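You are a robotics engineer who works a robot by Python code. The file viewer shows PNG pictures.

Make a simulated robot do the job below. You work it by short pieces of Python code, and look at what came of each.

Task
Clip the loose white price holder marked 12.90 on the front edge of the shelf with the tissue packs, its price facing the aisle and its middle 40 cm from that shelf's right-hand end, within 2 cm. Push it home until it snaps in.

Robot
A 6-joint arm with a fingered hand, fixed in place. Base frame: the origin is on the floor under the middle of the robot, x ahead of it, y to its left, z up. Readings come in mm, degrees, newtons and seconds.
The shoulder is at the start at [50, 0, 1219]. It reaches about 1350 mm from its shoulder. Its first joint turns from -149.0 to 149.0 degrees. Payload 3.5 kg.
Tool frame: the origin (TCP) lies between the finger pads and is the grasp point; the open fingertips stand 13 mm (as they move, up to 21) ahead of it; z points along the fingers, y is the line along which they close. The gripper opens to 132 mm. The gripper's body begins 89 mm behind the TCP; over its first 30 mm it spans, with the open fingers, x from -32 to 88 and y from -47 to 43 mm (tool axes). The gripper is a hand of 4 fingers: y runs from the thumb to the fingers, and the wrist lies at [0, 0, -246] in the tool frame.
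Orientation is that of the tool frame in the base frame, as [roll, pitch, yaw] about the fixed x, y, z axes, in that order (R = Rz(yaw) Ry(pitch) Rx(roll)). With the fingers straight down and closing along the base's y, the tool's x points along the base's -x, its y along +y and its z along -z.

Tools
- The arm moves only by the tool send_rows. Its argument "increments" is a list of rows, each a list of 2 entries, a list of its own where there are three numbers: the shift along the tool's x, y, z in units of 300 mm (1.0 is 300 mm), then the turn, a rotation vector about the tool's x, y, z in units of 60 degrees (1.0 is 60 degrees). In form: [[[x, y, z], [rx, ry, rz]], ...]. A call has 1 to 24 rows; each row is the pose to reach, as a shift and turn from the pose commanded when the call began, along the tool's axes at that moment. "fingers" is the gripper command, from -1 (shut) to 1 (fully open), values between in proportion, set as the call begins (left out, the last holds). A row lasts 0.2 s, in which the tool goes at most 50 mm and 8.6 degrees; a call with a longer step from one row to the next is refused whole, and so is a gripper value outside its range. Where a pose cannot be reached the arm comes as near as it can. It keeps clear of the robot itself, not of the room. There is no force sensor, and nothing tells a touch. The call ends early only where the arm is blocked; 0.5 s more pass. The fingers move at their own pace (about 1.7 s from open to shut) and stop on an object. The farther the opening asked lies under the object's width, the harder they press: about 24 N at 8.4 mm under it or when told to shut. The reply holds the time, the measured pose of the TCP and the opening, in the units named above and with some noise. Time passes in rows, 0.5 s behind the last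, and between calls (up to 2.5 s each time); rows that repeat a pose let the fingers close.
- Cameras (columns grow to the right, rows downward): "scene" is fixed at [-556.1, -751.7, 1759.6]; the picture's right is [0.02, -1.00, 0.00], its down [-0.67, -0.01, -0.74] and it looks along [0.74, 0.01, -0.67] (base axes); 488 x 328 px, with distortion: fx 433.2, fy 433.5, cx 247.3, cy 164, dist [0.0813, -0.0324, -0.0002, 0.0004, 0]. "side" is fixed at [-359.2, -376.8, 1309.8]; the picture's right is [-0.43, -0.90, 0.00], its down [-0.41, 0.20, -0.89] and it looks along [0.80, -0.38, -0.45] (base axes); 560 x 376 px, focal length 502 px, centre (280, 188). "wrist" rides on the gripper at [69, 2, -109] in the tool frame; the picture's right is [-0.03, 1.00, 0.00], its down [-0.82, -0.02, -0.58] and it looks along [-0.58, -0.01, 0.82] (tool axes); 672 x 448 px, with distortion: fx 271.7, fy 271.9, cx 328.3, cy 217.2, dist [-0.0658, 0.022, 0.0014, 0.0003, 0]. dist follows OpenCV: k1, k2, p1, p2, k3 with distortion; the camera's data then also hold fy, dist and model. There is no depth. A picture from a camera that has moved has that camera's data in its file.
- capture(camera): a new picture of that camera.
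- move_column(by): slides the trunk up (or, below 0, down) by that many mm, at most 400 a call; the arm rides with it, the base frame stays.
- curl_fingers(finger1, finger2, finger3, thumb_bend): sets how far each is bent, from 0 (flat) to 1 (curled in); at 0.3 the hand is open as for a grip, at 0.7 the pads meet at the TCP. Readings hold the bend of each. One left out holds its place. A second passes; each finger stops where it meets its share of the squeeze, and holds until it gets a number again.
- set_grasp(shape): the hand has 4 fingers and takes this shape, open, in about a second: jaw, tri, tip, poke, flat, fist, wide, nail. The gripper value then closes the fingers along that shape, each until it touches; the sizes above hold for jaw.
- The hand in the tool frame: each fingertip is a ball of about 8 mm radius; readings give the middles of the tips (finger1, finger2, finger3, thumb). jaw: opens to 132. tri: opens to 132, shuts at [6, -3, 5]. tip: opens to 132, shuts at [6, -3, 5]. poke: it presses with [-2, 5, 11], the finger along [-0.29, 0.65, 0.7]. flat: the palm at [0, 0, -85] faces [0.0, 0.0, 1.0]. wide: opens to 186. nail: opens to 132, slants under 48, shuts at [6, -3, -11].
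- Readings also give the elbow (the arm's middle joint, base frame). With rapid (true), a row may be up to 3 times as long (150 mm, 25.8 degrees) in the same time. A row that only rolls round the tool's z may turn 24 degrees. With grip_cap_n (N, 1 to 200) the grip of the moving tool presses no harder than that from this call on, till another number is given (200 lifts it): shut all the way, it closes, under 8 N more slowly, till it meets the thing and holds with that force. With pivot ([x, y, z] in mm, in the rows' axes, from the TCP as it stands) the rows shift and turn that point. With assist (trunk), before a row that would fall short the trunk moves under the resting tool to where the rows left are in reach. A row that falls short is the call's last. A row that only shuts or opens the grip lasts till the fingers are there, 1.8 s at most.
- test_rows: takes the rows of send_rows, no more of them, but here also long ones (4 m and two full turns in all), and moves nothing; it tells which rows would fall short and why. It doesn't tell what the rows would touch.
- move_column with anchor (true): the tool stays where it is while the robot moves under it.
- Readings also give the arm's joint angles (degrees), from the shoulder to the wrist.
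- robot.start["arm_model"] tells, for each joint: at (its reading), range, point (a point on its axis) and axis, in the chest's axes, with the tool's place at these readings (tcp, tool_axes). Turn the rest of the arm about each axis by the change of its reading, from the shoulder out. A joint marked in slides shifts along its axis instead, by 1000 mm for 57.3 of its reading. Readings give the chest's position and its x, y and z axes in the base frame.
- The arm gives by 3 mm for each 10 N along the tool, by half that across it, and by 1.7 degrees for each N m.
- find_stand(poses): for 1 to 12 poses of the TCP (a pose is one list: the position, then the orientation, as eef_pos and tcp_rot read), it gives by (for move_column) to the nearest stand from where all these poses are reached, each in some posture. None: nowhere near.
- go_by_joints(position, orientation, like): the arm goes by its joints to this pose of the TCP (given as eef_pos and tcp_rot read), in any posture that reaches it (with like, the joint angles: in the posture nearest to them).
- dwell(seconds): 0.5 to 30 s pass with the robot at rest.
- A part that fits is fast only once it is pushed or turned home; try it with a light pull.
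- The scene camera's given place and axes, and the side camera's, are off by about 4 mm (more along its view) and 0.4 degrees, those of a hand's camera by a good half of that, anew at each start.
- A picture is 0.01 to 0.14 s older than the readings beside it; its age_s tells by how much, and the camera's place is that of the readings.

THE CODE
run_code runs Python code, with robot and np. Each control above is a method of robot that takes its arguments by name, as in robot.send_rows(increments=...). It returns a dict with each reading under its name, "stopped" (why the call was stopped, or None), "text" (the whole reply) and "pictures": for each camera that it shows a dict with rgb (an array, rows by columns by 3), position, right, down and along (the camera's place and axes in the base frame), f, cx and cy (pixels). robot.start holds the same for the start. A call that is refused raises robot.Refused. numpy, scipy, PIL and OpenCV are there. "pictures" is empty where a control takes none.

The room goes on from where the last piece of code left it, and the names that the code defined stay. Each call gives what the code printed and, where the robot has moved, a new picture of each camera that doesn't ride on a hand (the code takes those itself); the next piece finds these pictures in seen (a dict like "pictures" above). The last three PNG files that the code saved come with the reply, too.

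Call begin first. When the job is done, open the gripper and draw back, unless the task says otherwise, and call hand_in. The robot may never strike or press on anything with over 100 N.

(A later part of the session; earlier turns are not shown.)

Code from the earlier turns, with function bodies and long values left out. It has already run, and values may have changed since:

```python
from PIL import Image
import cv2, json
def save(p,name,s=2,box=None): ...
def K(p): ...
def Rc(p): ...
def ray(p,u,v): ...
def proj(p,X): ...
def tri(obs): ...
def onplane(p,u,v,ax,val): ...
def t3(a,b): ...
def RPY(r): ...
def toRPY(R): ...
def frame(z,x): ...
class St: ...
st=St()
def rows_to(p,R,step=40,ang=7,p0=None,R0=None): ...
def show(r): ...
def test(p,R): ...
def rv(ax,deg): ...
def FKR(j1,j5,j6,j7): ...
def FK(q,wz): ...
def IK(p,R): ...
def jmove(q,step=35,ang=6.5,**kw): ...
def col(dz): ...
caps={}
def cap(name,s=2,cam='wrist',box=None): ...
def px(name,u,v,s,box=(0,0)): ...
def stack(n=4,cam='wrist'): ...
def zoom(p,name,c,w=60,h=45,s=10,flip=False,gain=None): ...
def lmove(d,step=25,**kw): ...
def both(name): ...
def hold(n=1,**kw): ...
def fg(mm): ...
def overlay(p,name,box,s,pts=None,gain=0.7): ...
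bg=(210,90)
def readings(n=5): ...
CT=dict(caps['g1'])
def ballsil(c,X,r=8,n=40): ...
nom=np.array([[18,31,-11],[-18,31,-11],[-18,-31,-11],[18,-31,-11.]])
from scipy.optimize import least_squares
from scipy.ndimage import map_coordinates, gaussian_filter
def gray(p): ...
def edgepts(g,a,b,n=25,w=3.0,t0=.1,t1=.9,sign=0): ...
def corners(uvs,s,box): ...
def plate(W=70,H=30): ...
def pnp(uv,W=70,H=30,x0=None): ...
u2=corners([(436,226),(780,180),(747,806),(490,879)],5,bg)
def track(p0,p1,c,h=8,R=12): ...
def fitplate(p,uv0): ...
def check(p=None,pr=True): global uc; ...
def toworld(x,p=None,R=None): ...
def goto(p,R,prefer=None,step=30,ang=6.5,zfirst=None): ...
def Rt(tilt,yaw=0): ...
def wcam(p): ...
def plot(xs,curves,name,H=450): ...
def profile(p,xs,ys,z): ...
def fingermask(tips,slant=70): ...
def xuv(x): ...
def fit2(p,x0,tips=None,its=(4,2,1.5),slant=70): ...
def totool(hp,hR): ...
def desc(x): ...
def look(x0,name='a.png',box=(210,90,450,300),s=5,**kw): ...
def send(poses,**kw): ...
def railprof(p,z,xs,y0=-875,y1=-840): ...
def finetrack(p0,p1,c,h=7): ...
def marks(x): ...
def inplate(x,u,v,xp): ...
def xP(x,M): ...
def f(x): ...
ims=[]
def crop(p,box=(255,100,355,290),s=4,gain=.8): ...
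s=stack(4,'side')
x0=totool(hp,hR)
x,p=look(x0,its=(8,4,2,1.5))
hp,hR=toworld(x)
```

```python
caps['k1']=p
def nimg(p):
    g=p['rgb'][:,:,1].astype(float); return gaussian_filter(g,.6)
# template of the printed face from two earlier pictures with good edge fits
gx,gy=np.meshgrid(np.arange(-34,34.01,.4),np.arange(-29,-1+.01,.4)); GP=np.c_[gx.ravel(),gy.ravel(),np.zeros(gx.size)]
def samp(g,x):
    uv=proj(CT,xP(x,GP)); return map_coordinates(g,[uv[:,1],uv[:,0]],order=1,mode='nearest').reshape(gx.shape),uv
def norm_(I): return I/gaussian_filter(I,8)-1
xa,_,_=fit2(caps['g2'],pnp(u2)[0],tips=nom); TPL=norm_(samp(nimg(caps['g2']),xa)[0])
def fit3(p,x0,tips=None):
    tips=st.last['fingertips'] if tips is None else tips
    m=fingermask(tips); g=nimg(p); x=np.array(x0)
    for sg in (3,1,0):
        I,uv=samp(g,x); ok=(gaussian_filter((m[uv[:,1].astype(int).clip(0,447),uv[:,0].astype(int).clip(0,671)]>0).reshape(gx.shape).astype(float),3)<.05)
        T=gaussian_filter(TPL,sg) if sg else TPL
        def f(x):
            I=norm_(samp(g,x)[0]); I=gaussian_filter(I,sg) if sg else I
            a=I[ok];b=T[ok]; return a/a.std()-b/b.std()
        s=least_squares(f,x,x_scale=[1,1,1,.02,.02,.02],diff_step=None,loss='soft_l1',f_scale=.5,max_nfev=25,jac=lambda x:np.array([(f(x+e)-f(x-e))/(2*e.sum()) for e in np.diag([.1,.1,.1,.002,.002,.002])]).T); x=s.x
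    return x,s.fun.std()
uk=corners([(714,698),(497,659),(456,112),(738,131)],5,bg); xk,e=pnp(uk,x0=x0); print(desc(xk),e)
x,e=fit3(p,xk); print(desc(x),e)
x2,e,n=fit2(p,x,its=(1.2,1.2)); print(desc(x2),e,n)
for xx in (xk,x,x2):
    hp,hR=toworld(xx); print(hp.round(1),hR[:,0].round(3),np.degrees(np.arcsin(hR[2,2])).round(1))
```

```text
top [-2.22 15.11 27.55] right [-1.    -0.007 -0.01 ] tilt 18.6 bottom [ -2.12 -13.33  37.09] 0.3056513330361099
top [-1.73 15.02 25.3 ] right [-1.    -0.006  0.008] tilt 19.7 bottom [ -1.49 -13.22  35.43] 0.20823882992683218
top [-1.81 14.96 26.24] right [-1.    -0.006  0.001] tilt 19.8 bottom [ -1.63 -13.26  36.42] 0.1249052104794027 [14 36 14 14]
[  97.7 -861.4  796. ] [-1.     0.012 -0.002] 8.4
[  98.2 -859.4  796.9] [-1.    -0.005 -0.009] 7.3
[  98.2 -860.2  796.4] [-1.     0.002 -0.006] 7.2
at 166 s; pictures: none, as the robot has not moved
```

```python
hp,hR=toworld(x2)
R=Rt(70.5); tgt=np.array([-0.5,10.9,-11.3])
pg=hp-R@tgt; print(pg)
goto(pg+[0,30,0],R)
goto(pg+[0,12,0],R)
def look(x0,name='a.png',box=(210,90,450,300),s=5):
    p=stack(3); x1,e1=fit3(p,x0); x,e,n=fit2(p,x1,its=(1.2,1.2)); print('tex ',desc(x1),round(e1,2)); print('edge',desc(x),round(e,2),n)
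    if name: overlay(dict(CT,rgb=p['rgb']),name,box,s,xP(x,plate()))
    return x,p
x,p=look(totool(hp,hR)); hp,hR=toworld(x); print(hp.round(1)); print(IK(st.p,st.R))
```

```text
[  98.6557982  -867.19014384  782.37792392]
t 167.2 pos [97.4, -831.4, 824.3] rot [109.5, 0.2, 0.0] gap 48.5 j [85.5, 0.0, 2.9, 4.0, -12.7, -20.2, 13.3] trunk [-572.0, 398.0] stopped None
  err [-1.3  5.8 -0.3] 0.2
t 168.3 pos [97.1, -831.5, 784.8] rot [109.4, 0.1, 0.0] gap 48.5 j [85.5, 0.0, 2.9, 4.0, -12.9, -20.0, 13.5] trunk [-529.0, 441.0] stopped None
  err [-1.6  5.7  2.4]
t 168.9 pos [97.5, -848.7, 782.8] rot [109.8, 0.2, 0.0] gap 48.5 j [85.6, 0.0, 3.4, 4.6, -12.5, -20.2, 13.1] trunk [-529.0, 441.0] stopped None
  err [-1.2  6.5  0.4] 0.36
tex  top [-1.11 15.46 -0.3 ] right [-1.    -0.007  0.006] tilt 12.3 bottom [ -0.87 -13.85   6.1 ] 0.19
edge top [-1.3  15.52  1.07] right [-1.    -0.005 -0.008] tilt 11.7 bottom [ -1.21 -13.86   7.14] 0.15 [14 36 14 14]
[  97.4 -861.4  796.6]
(np.float64(864.6279340332708), [(array([ 85.53, 624.82, -12.4 , -19.99,  13.17]), np.True_), (array([  85.53,  624.82,  167.6 ,   19.99, -166.83]), np.False_)])
at 169 s; pictures: scene, side, a.png
```

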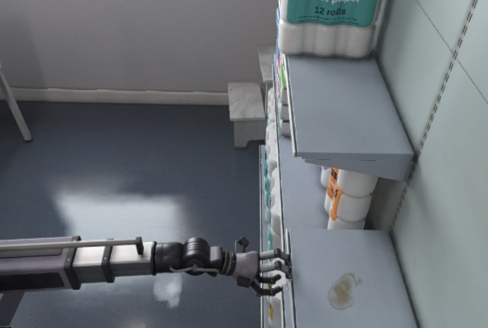

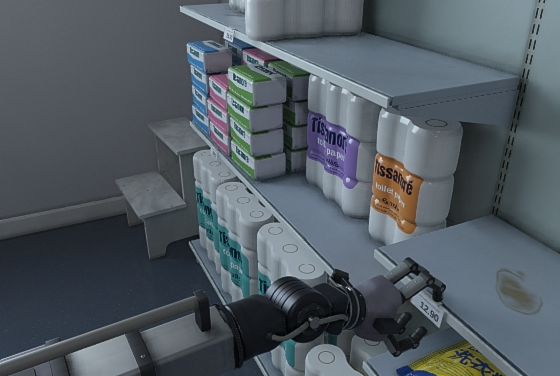

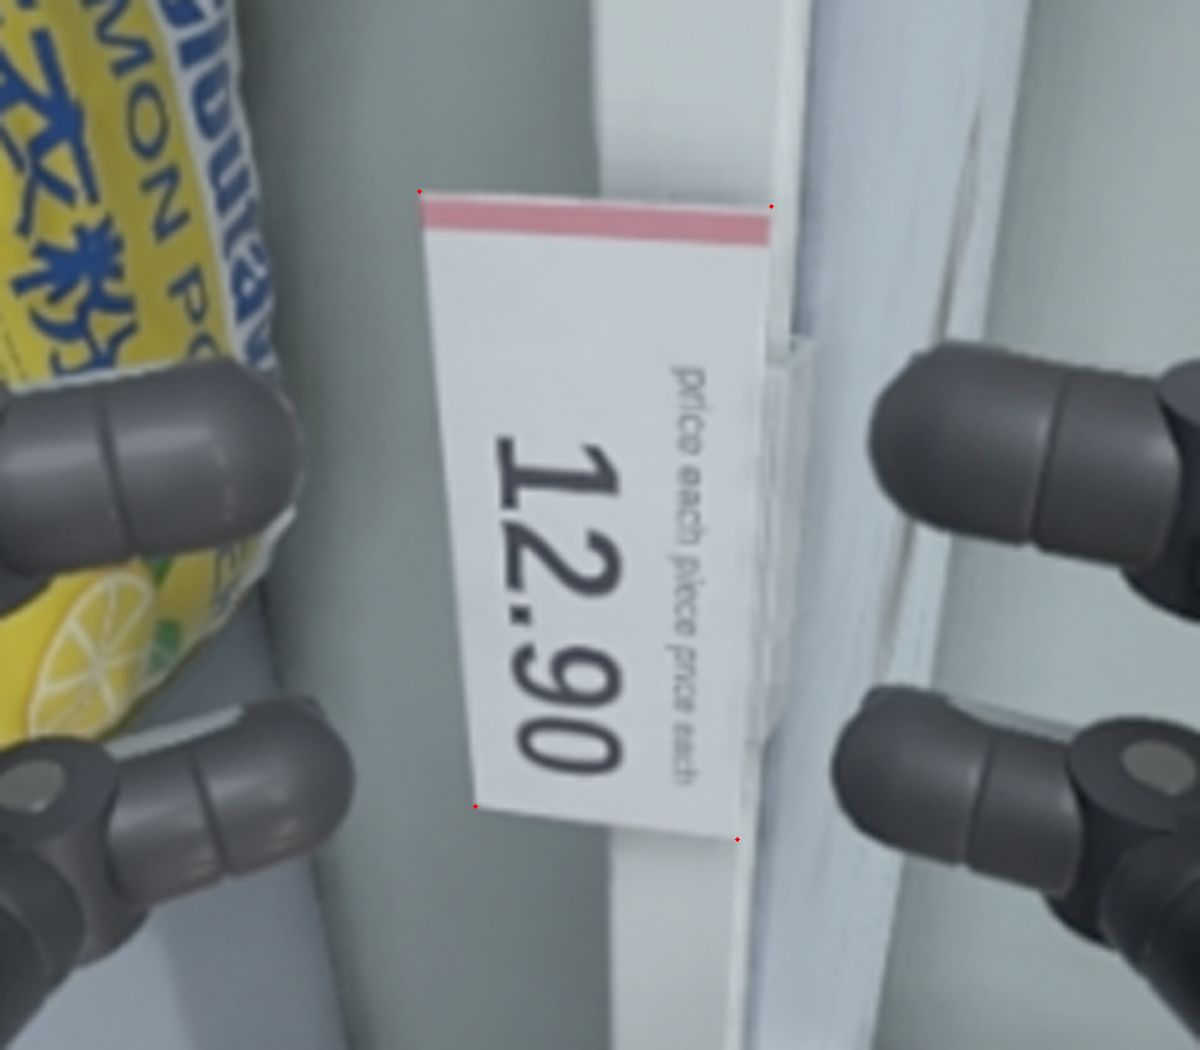

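```python
d=st.R@np.array([-0.7,4.6,12.1]); print(d)
lmove(d,step=5)
if abs(d[2])>0.3: col(d[2])
x,p=look(totool(hp,hR)); caps['k2']=p
```

```text
[ -0.69938336 -12.9415309    0.29604203]
t 169.9 pos [95.2, -862.4, 782.6] rot [109.5, 0.2, 0.0] gap 48.5 j [85.8, 0.0, 3.8, 4.9, -11.9, -20.0, 12.5] trunk [-529.0, 441.0] stopped None
  err [-2.8  5.7  0.2] 0.2
tex  top [  0.13  10.72 -12.26] right [-1.    -0.007  0.005] tilt 12.3 bottom [  0.35 -18.59  -5.87] 0.18
edge top [ 1.000e-02  1.070e+01 -1.121e+01] right [-1.    -0.004 -0.007] tilt 12.0 bottom [  0.08 -18.65  -4.99] 0.18 [14 36 14 10]
at 170 s; pictures: scene, side, a.png
```

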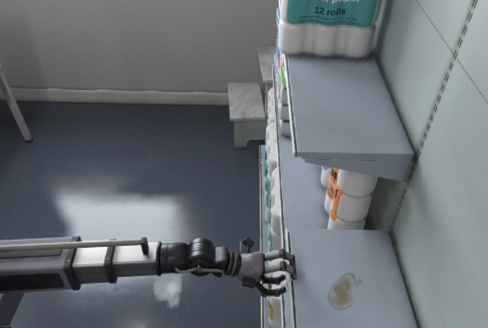

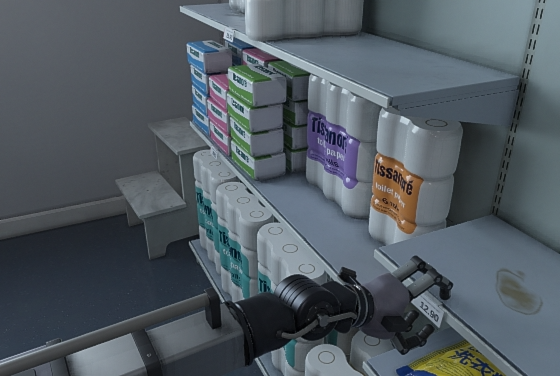

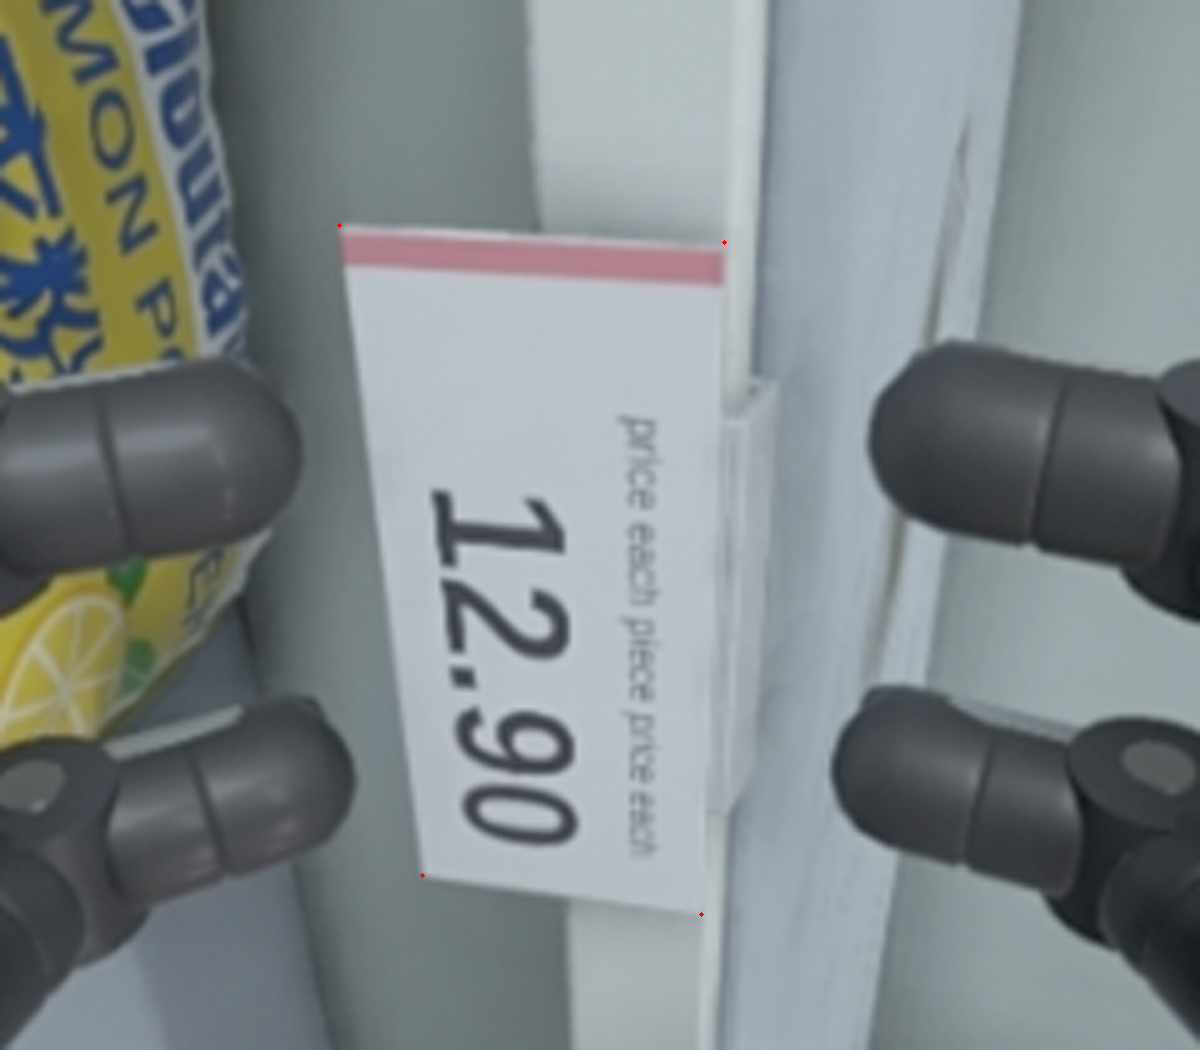

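```python
xk2=x.copy(); pk2=(st.p.copy(),st.R.copy())
r=hold(9,fingers=-1,grip_cap_n=5)
x,p=look(x); caps['k3']=p
```

```text
gap 30.9 bend [0.66, 0.66, 0.66, 0.49] tips [[18.0, 23.3, -11.0], [-18.2, 23.1, -11.2], [-17.3, -23.8, -11.1], [17.9, -24.1, -12.9]] None
tex  top [ -0.38  11.52 -12.14] right [-1.    -0.003  0.004] tilt 13.8 bottom [ -0.26 -17.62  -4.98] 0.19
edge top [ -0.48  11.52 -11.09] right [-1.    -0.    -0.008] tilt 13.4 bottom [ -0.52 -17.66  -4.11] 0.17 [14 17 14  8]
at 172 s; pictures: scene, side, a.png
```

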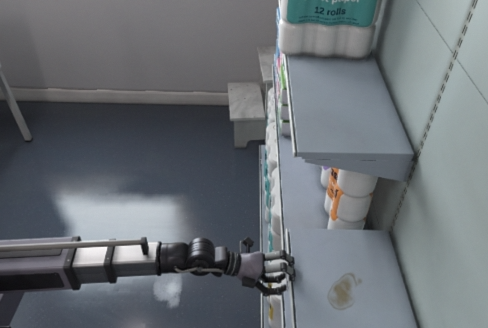

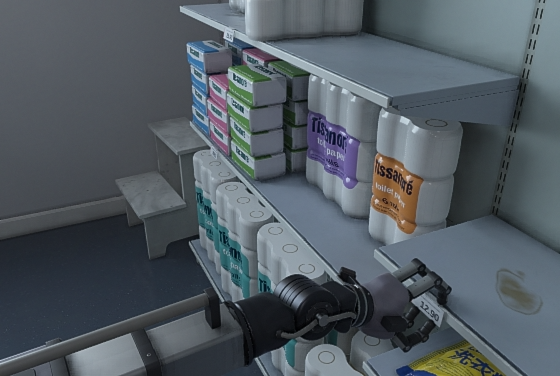

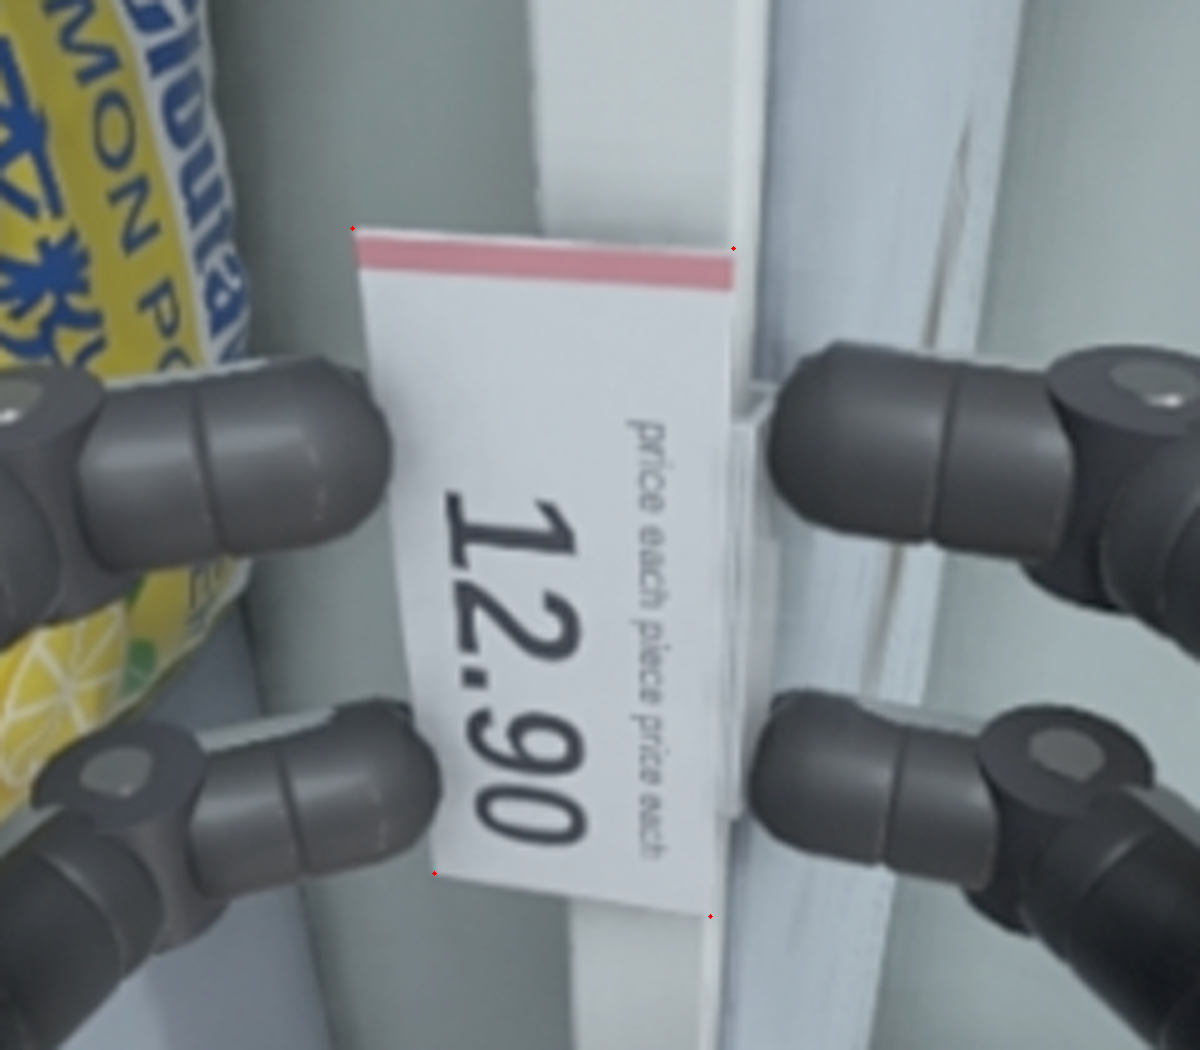

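```python
col(2)
x,p=look(x,name=None)
for i in range(3):
    r=robot.dwell(seconds=14); x,p=look(x); print(r['fingertips'])
caps['k4']=p
a=crop(caps['k2'],(240,150,300,260),9,.6); b=crop(p,(255,150,315,260),9,.6); Image.fromarray(np.hstack([a,b])).save('b.png')
```

```text
t 172.8 pos [98.0, -861.7, 782.7] rot [109.6, 0.2, -0.1] gap 31.0 j [85.7, 0.0, 3.8, 4.9, -12.1, -20.1, 12.7] trunk [-531.0, 439.0] stopped None
  err [-0.   6.4 -1.7]
tex  top [ -0.36  10.42 -11.96] right [-1.    -0.     0.002] tilt 14.2 bottom [ -0.33 -18.66  -4.59] 0.19
edge top [ -0.25  10.5  -11.36] right [-1.     0.    -0.002] tilt 13.8 bottom [ -0.29 -18.63  -4.22] 0.19 [14 14 14  5]
tex  top [ -0.36  10.43 -10.81] right [-1.     0.002  0.002] tilt 14.6 bottom [ -0.41 -18.61  -3.26] 0.2
edge top [-0.33 10.51 -9.99] right [-1.     0.005 -0.005] tilt 14.1 bottom [ -0.51 -18.58  -2.66] 0.15 [14 15 14  6]
[[18.1, 21.6, -12.2], [-18.5, 21.1, -12.1], [-17.7, -21.9, -11.6], [17.8, -23.9, -11.7]]
tex  top [ -0.38  10.39 -10.66] right [-1.     0.002  0.003] tilt 14.6 bottom [ -0.42 -18.64  -3.09] 0.2
edge top [-0.31 10.5  -9.95] right [-1.     0.005 -0.002] tilt 14.2 bottom [ -0.47 -18.58  -2.59] 0.14 [14 15 14  6]
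[[18.2, 20.5, -12.8], [-18.5, 21.1, -12.1], [-17.7, -21.9, -11.6], [18.0, -23.5, -12.7]]
tex  top [ -0.39  10.37 -10.69] right [-1.     0.002  0.004] tilt 14.6 bottom [ -0.42 -18.66  -3.13] 0.2
edge top [ -0.26  10.49 -10.08] right [-1.     0.005 -0.001] tilt 14.2 bottom [ -0.4  -18.59  -2.74] 0.15 [14 15 14  6]
[[18.2, 20.5, -12.8], [-18.5, 21.1, -12.1], [-17.7, -21.9, -11.6], [18.0, -23.5, -12.7]]
at 215 s; pictures: scene, side, a.png, b.png
```

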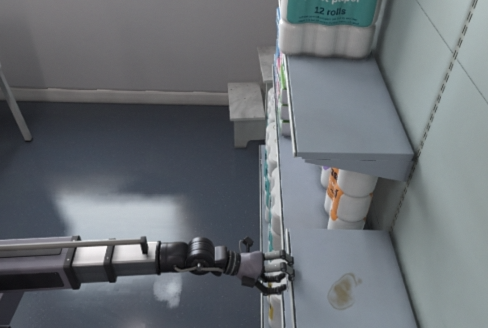

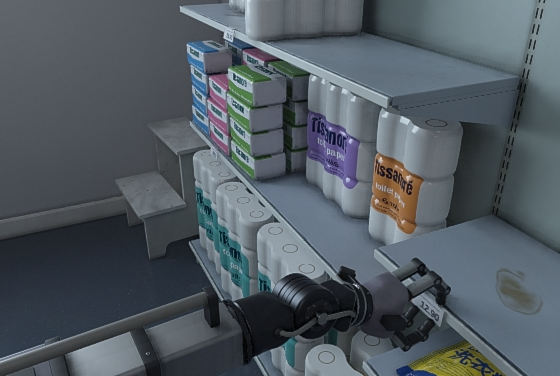

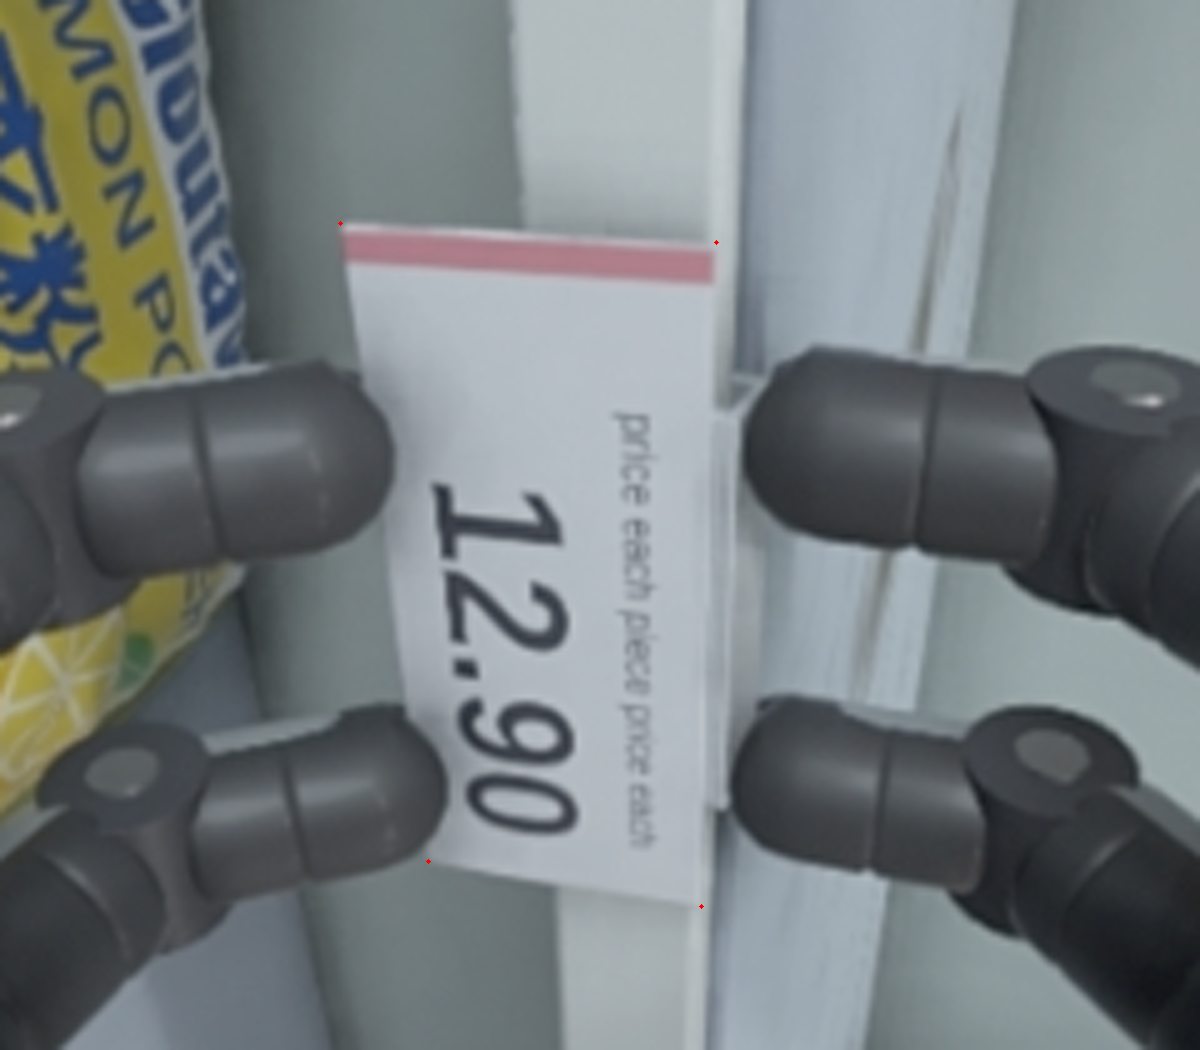

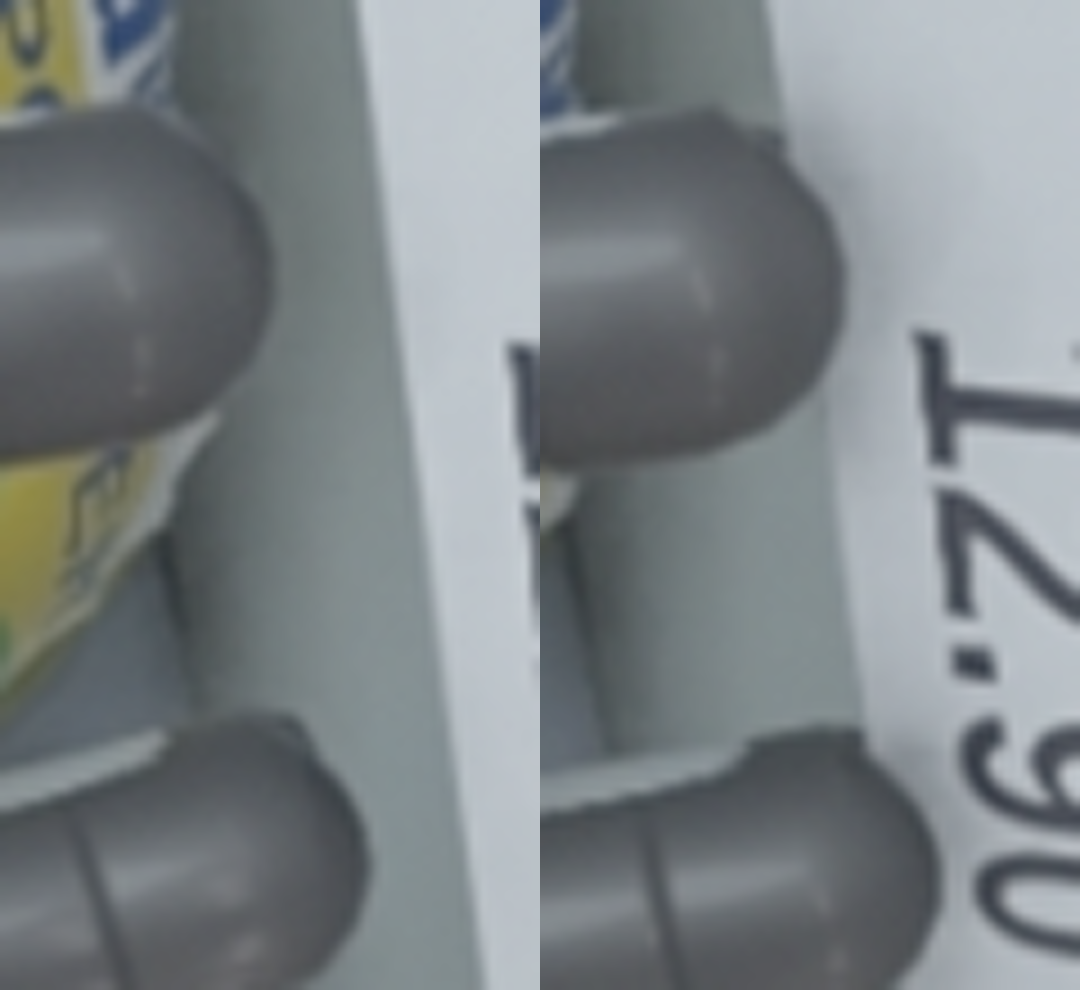

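```python
for i in range(3):
    col(2); x,p=look(x)
    if abs(x[1]-10.5)>2: break
caps['k5']=p
```

```text
t 215.7 pos [97.0, -861.3, 785.0] rot [109.6, 0.2, -0.4] gap 29.3 j [85.7, 0.0, 3.8, 4.9, -12.9, -20.2, 13.5] trunk [-533.0, 437.0] stopped None
  err [-1.   6.8 -1.4]
tex  top [ -0.16   9.35 -10.25] right [-1.     0.004  0.006] tilt 14.7 bottom [ -0.25 -19.67  -2.66] 0.19
edge top [-0.19  9.46 -9.34] right [-1.     0.008 -0.001] tilt 14.2 bottom [ -0.45 -19.62  -1.98] 0.19 [13 15 14  6]
t 216.2 pos [96.5, -859.9, 785.8] rot [109.8, 0.3, -0.2] gap 27.8 j [85.7, 0.0, 3.8, 4.9, -12.7, -20.4, 13.2] trunk [-535.0, 435.0] stopped None
  err [-1.5  8.2 -2.6]
tex  top [-0.22  8.33 -9.56] right [-1.     0.007  0.002] tilt 15.3 bottom [ -0.4  -20.61  -1.66] 0.2
edge top [ 0.06  8.5  -9.17] right [-1.     0.016 -0.003] tilt 15.1 bottom [ -0.44 -20.45  -1.33] 0.18 [13 13 14 10]
t 217.0 pos [95.4, -859.8, 788.6] rot [109.9, 0.4, -0.2] gap 26.8 j [85.7, 0.0, 3.7, 4.9, -13.0, -20.4, 13.4] trunk [-537.0, 433.0] stopped None
  err [-2.6  8.3 -1.8]
tex  top [ 0.29  7.42 -9.05] right [-1.     0.021 -0.   ] tilt 15.3 bottom [ -0.31 -21.51  -1.14] 0.2
edge top [ 0.38  7.44 -8.38] right [-1.     0.028 -0.007] tilt 15.3 bottom [ -0.49 -21.48  -0.45] 0.18 [13 13 14 14]
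at 217 s; pictures: scene, side, a.png
```

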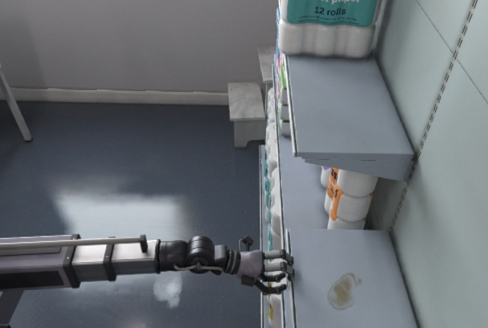

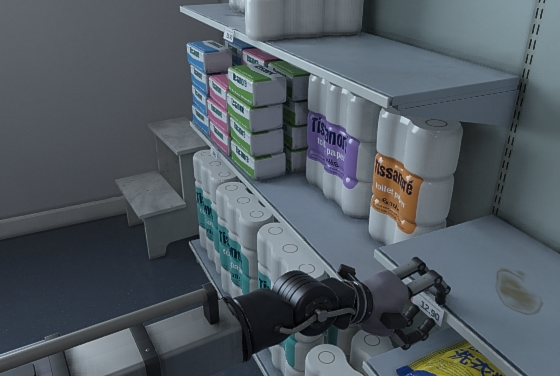

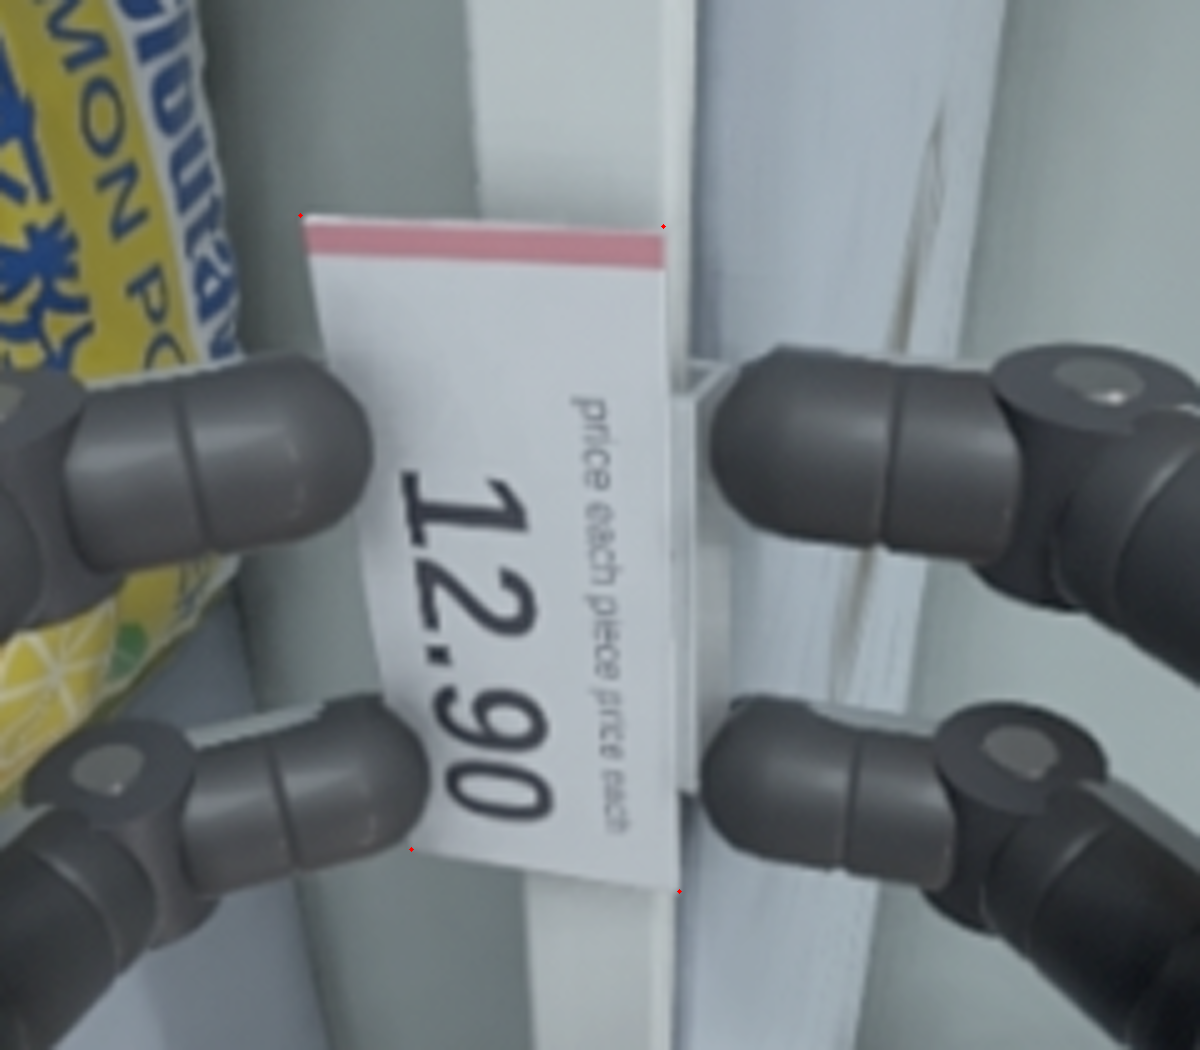

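```python
print(st.last['fingertips'])
col(-5); x,p=look(x,name=None); print(st.last['fingertips'])
lmove([0,1.5]); x,p=look(x); print(st.last['fingertips'])
```

```text
[[18.7, 18.1, -11.4], [-18.3, 18.3, -11.8], [-17.2, -23.8, -10.8], [18.7, -24.9, -11.1]]
t 217.6 pos [95.9, -859.6, 785.5] rot [109.5, 0.3, -0.3] gap 26.6 j [85.7, 0.0, 3.7, 4.8, -12.8, -20.1, 13.3] trunk [-532.0, 438.0] stopped None
  err [-2.1  8.5  0.1]
tex  top [-0.03  9.82 -9.11] right [-1.     0.011  0.   ] tilt 14.6 bottom [ -0.35 -19.21  -1.52] 0.2
edge top [-0.07  9.86 -8.16] right [-1.     0.016 -0.009] tilt 14.4 bottom [ -0.62 -19.19  -0.68] 0.15 [13 15 14 13]
[[18.0, 19.2, -11.1], [-18.6, 19.4, -11.6], [-18.0, -22.2, -11.1], [17.6, -23.3, -11.0]]
t 218.0 pos [95.8, -859.4, 785.5] rot [109.5, 0.2, -0.3] gap 26.2 j [85.7, 0.0, 3.7, 4.8, -12.7, -20.0, 13.2] trunk [-532.0, 438.0] stopped None
  err [-2.2  7.2  0.1] 0.36
tex  top [-0.01  9.82 -8.97] right [-1.     0.011  0.   ] tilt 14.5 bottom [ -0.33 -19.21  -1.44] 0.19
edge top [-0.06  9.86 -7.99] right [-1.     0.017 -0.01 ] tilt 14.3 bottom [ -0.61 -19.21  -0.6 ] 0.15 [13 15 14 13]
[[18.0, 19.2, -11.1], [-18.6, 19.4, -11.6], [-18.0, -22.2, -11.1], [17.6, -23.3, -11.0]]
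at 218 s; pictures: scene, side, a.png
```

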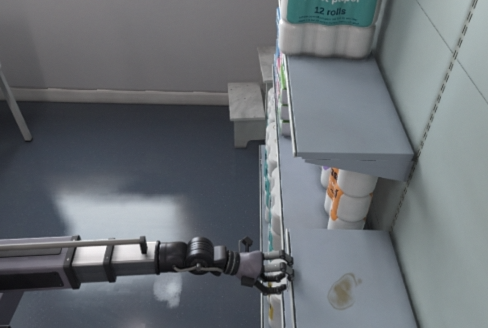

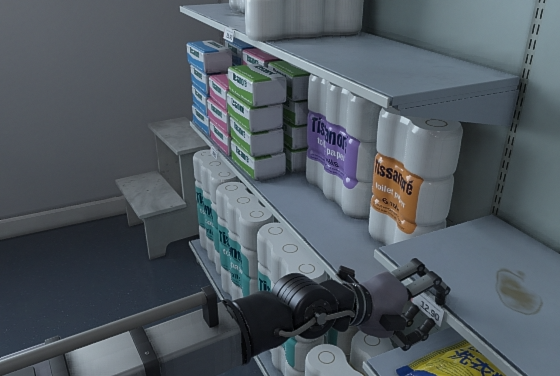

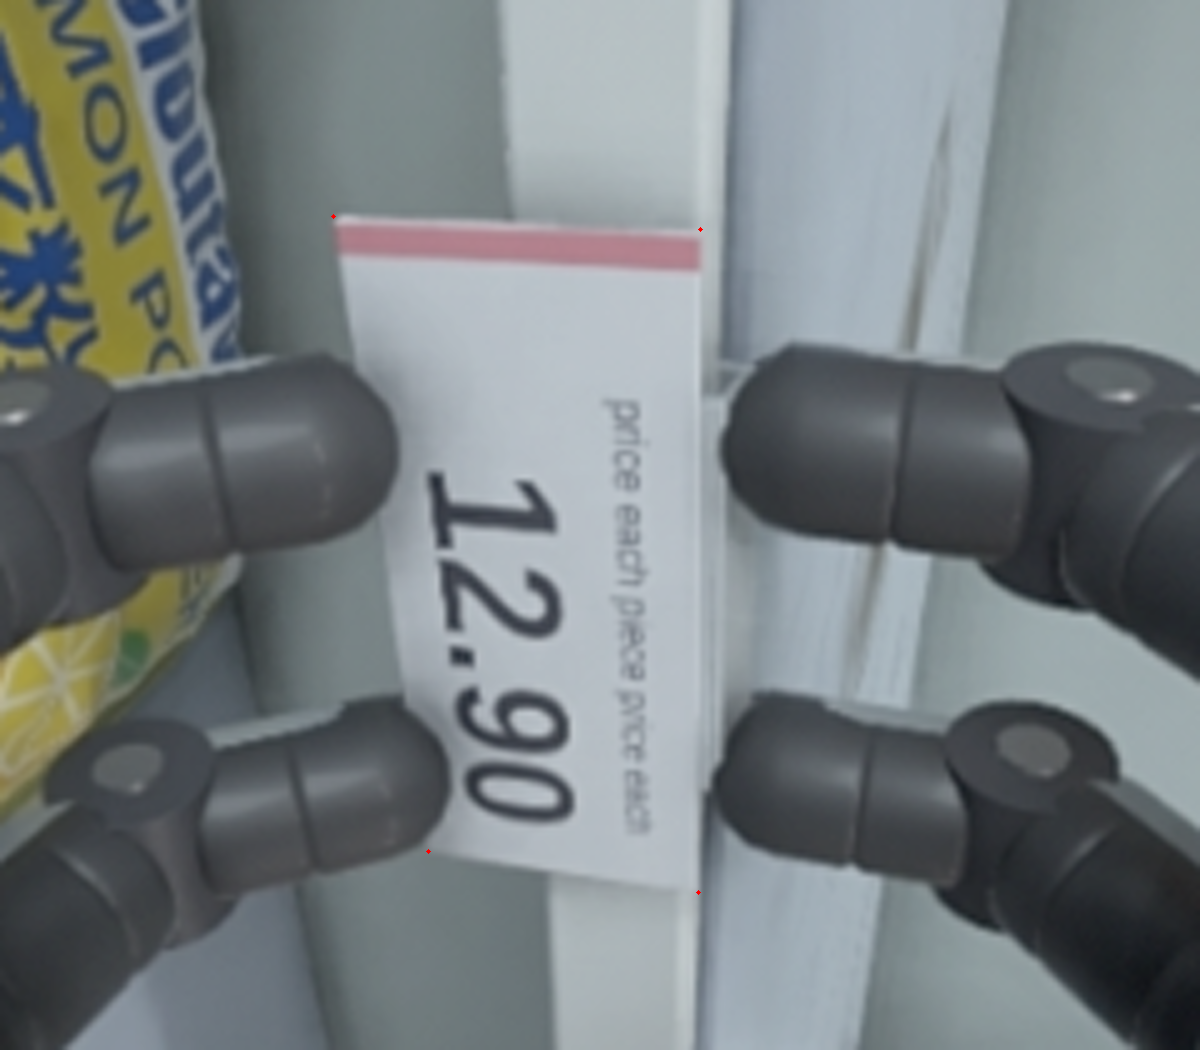

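```python
def railedges(p,rows=(20,60,100,120)):
    g=gaussian_filter(p['rgb'][:,:,0].astype(float),.6); out=[]
    for v in rows:
        r=g[v-3:v+4].mean(0); d=np.gradient(r); 
        def pk(a,b,s):
            i=a+np.argmax(s*d[a:b]); y0,y1,y2=s*d[i-1:i+2]; return round(i+.5*(y0-y2)/(y0-2*y1+y2),2)
        t=pk(315,385,-1); out.append((pk(int(t)-56,int(t)-35,1),t))
    return out
for n in ('k2','k3','k4','k5'): print(n,railedges(caps[n],(60,120)))
print('now',railedges(p,(60,120)))
col(2); x,p=look(x); print(railedges(p,(60,120)),st.last['fingertips'])
```

```text
k2 [(np.float64(314.08), np.float64(364.23)), (np.float64(316.41), np.float64(361.5))]
k3 [(np.float64(314.23), np.float64(364.52)), (np.float64(317.05), np.float64(361.83))]
k4 [(np.float64(310.56), np.float64(359.77)), (np.float64(313.43), np.float64(357.27))]
k5 [(np.float64(301.17), np.float64(349.04)), (np.float64(304.95), np.float64(347.69))]
now [(np.float64(308.13), np.float64(356.4)), (np.float64(311.24), np.float64(354.37))]
t 218.6 pos [95.8, -859.0, 786.9] rot [109.7, 0.3, -0.1] gap 26.0 j [85.7, 0.0, 3.7, 4.8, -12.6, -20.2, 13.2] trunk [-534.0, 436.0] stopped None
  err [-2.2  7.6 -0.5]
tex  top [ 0.12  9.18 -8.82] right [-1.     0.015  0.001] tilt 15.3 bottom [ -0.29 -19.74  -0.88] 0.2
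edge top [ 0.1   9.21 -7.97] right [-1.     0.021 -0.01 ] tilt 15.5 bottom [ -0.57 -19.7    0.03] 0.16 [13 14 14 14]
[(np.float64(306.52), np.float64(354.23)), (np.float64(309.82), np.float64(352.43))] [[18.0, 19.2, -11.1], [-18.6, 19.4, -11.6], [-18.0, -22.6, -9.9], [18.2, -23.6, -10.5]]
at 219 s; pictures: scene, side, a.png
```

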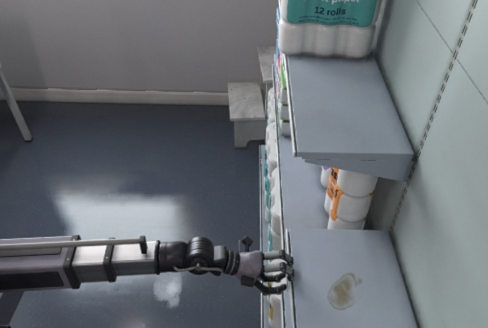

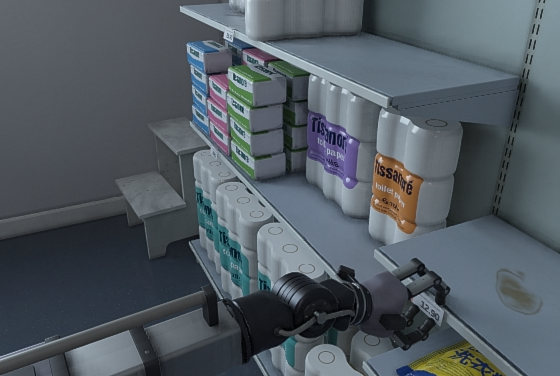

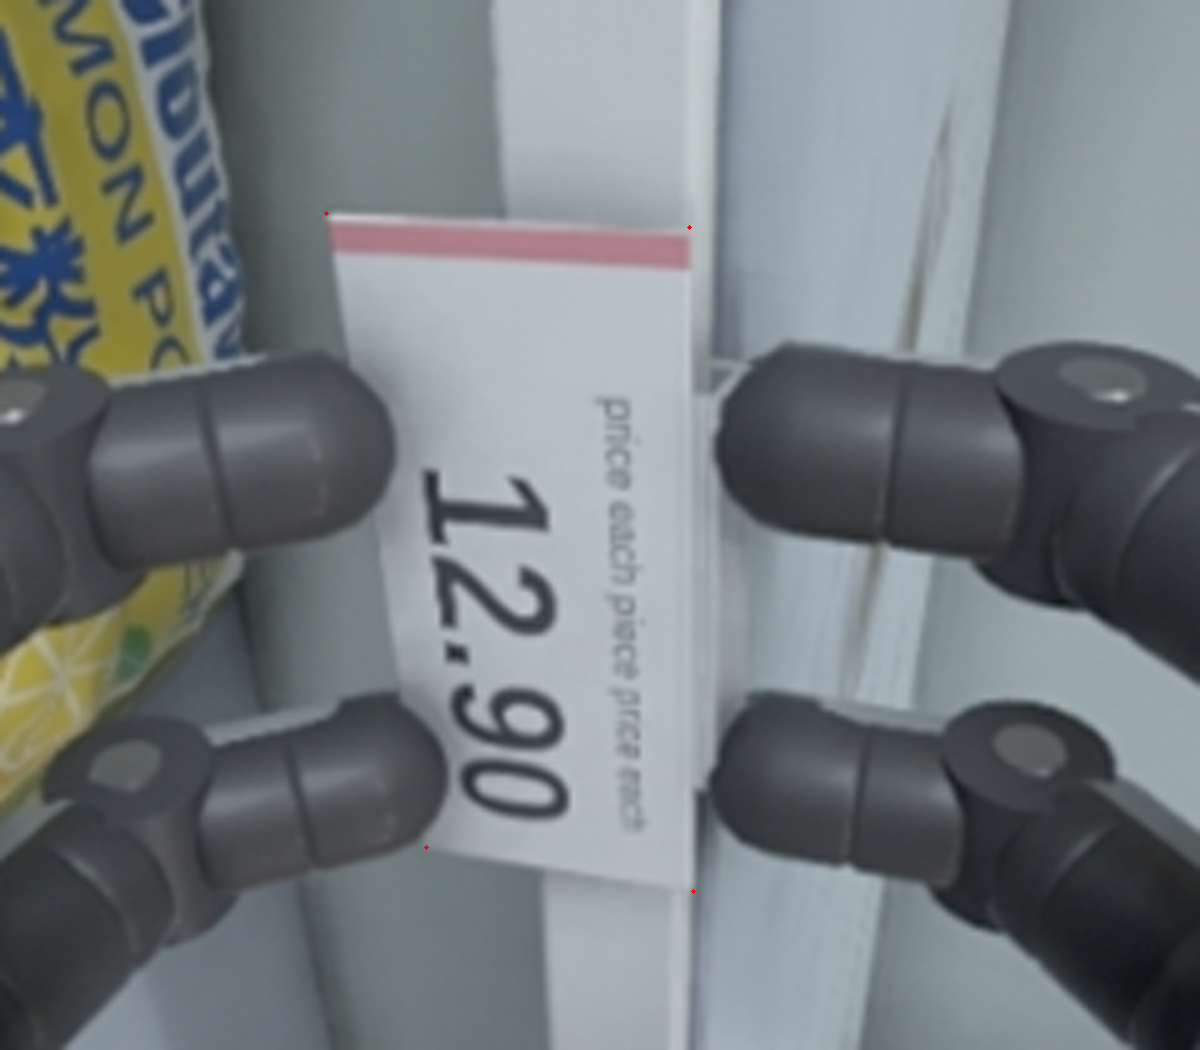

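```python
xV=x.copy()
col(-3.5)
hold(4,fingers=fg(47))
x,p=look(x,name='b.png'); hp,hR=toworld(x); print(hp.round(1),np.degrees(np.arcsin(hR[2,2])))
lmove([0,30])
R=Rt(59); tgt=np.array([-0.3,10.3,-9.0])
pg=hp-R@tgt; print(pg)
goto(pg+[0,35,0],R)
goto(pg+[0,12,0],R)
x,p=look(totool(hp,hR)); hp,hR=toworld(x); print(hp.round(1),np.degrees(np.arcsin(hR[2,2])))
```

```text
t 219.2 pos [95.9, -859.2, 785.6] rot [109.7, 0.2, -0.1] gap 25.7 j [85.7, 0.0, 3.7, 4.8, -12.5, -20.2, 13.1] trunk [-531.0, 439.0] stopped None
  err [-2.1  7.4  1.7]
gap 48.5 bend [0.59, 0.59, 0.59, 0.41] tips [[17.9, 31.7, -10.9], [-18.0, 31.7, -11.0], [-18.4, -31.7, -11.3], [17.7, -32.8, -10.7]] None
tex  top [ -0.17   9.23 -10.  ] right [-1.    -0.007  0.005] tilt 12.7 bottom [  0.06 -20.03  -3.41] 0.18
edge top [-0.39  9.15 -8.82] right [-1.    -0.006 -0.006] tilt 12.4 bottom [ -0.24 -20.15  -2.37] 0.15 [14 36 14 12]
[  97.6 -861.4  795.4] 7.100654404929738
t 221.9 pos [96.2, -829.6, 783.9] rot [109.4, 0.1, 0.0] gap 48.3 j [85.5, 0.0, 2.9, 4.0, -12.9, -19.9, 13.5] trunk [-531.0, 439.0] stopped None
  err [-1.8  7.   0. ] 0.15
[  97.92540417 -863.77564874  781.96417008]
t 223.0 pos [95.7, -830.1, 826.8] rot [109.6, 0.2, 0.0] gap 48.2 j [85.5, 0.0, 2.9, 4.0, -12.8, -20.1, 13.3] trunk [-574.0, 396.0] stopped None
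  err [-2.3  6.5  0.2]
t 223.8 pos [95.8, -821.9, 781.3] rot [120.7, 0.4, 0.0] gap 48.2 j [85.5, 0.0, 3.3, 4.4, -7.8, -31.0, 8.7] trunk [-574.0, 396.0] stopped None
  err [-2.2  6.9 -0.7] 0.5
t 224.8 pos [97.5, -844.5, 782.1] rot [120.6, 0.3, 0.0] gap 48.2 j [85.7, 0.0, 3.9, 5.0, -7.6, -30.9, 8.5] trunk [-574.0, 396.0] stopped None
  err [-0.4  7.3  0.1] 0.5
tex  top [-1.07 16.82  1.1 ] right [-1.    -0.008  0.008] tilt 23.3 bottom [ -0.76 -10.72  12.99] 0.2
edge top [-1.14 16.76  2.11] right [-1.    -0.008 -0.002] tilt 23.2 bottom [ -0.94 -10.81  13.94] 0.11 [14 36 14 14]
[  96.8 -862.2  795.3] 7.7685746101270965
at 225 s; pictures: scene, side, b.png, a.png
```

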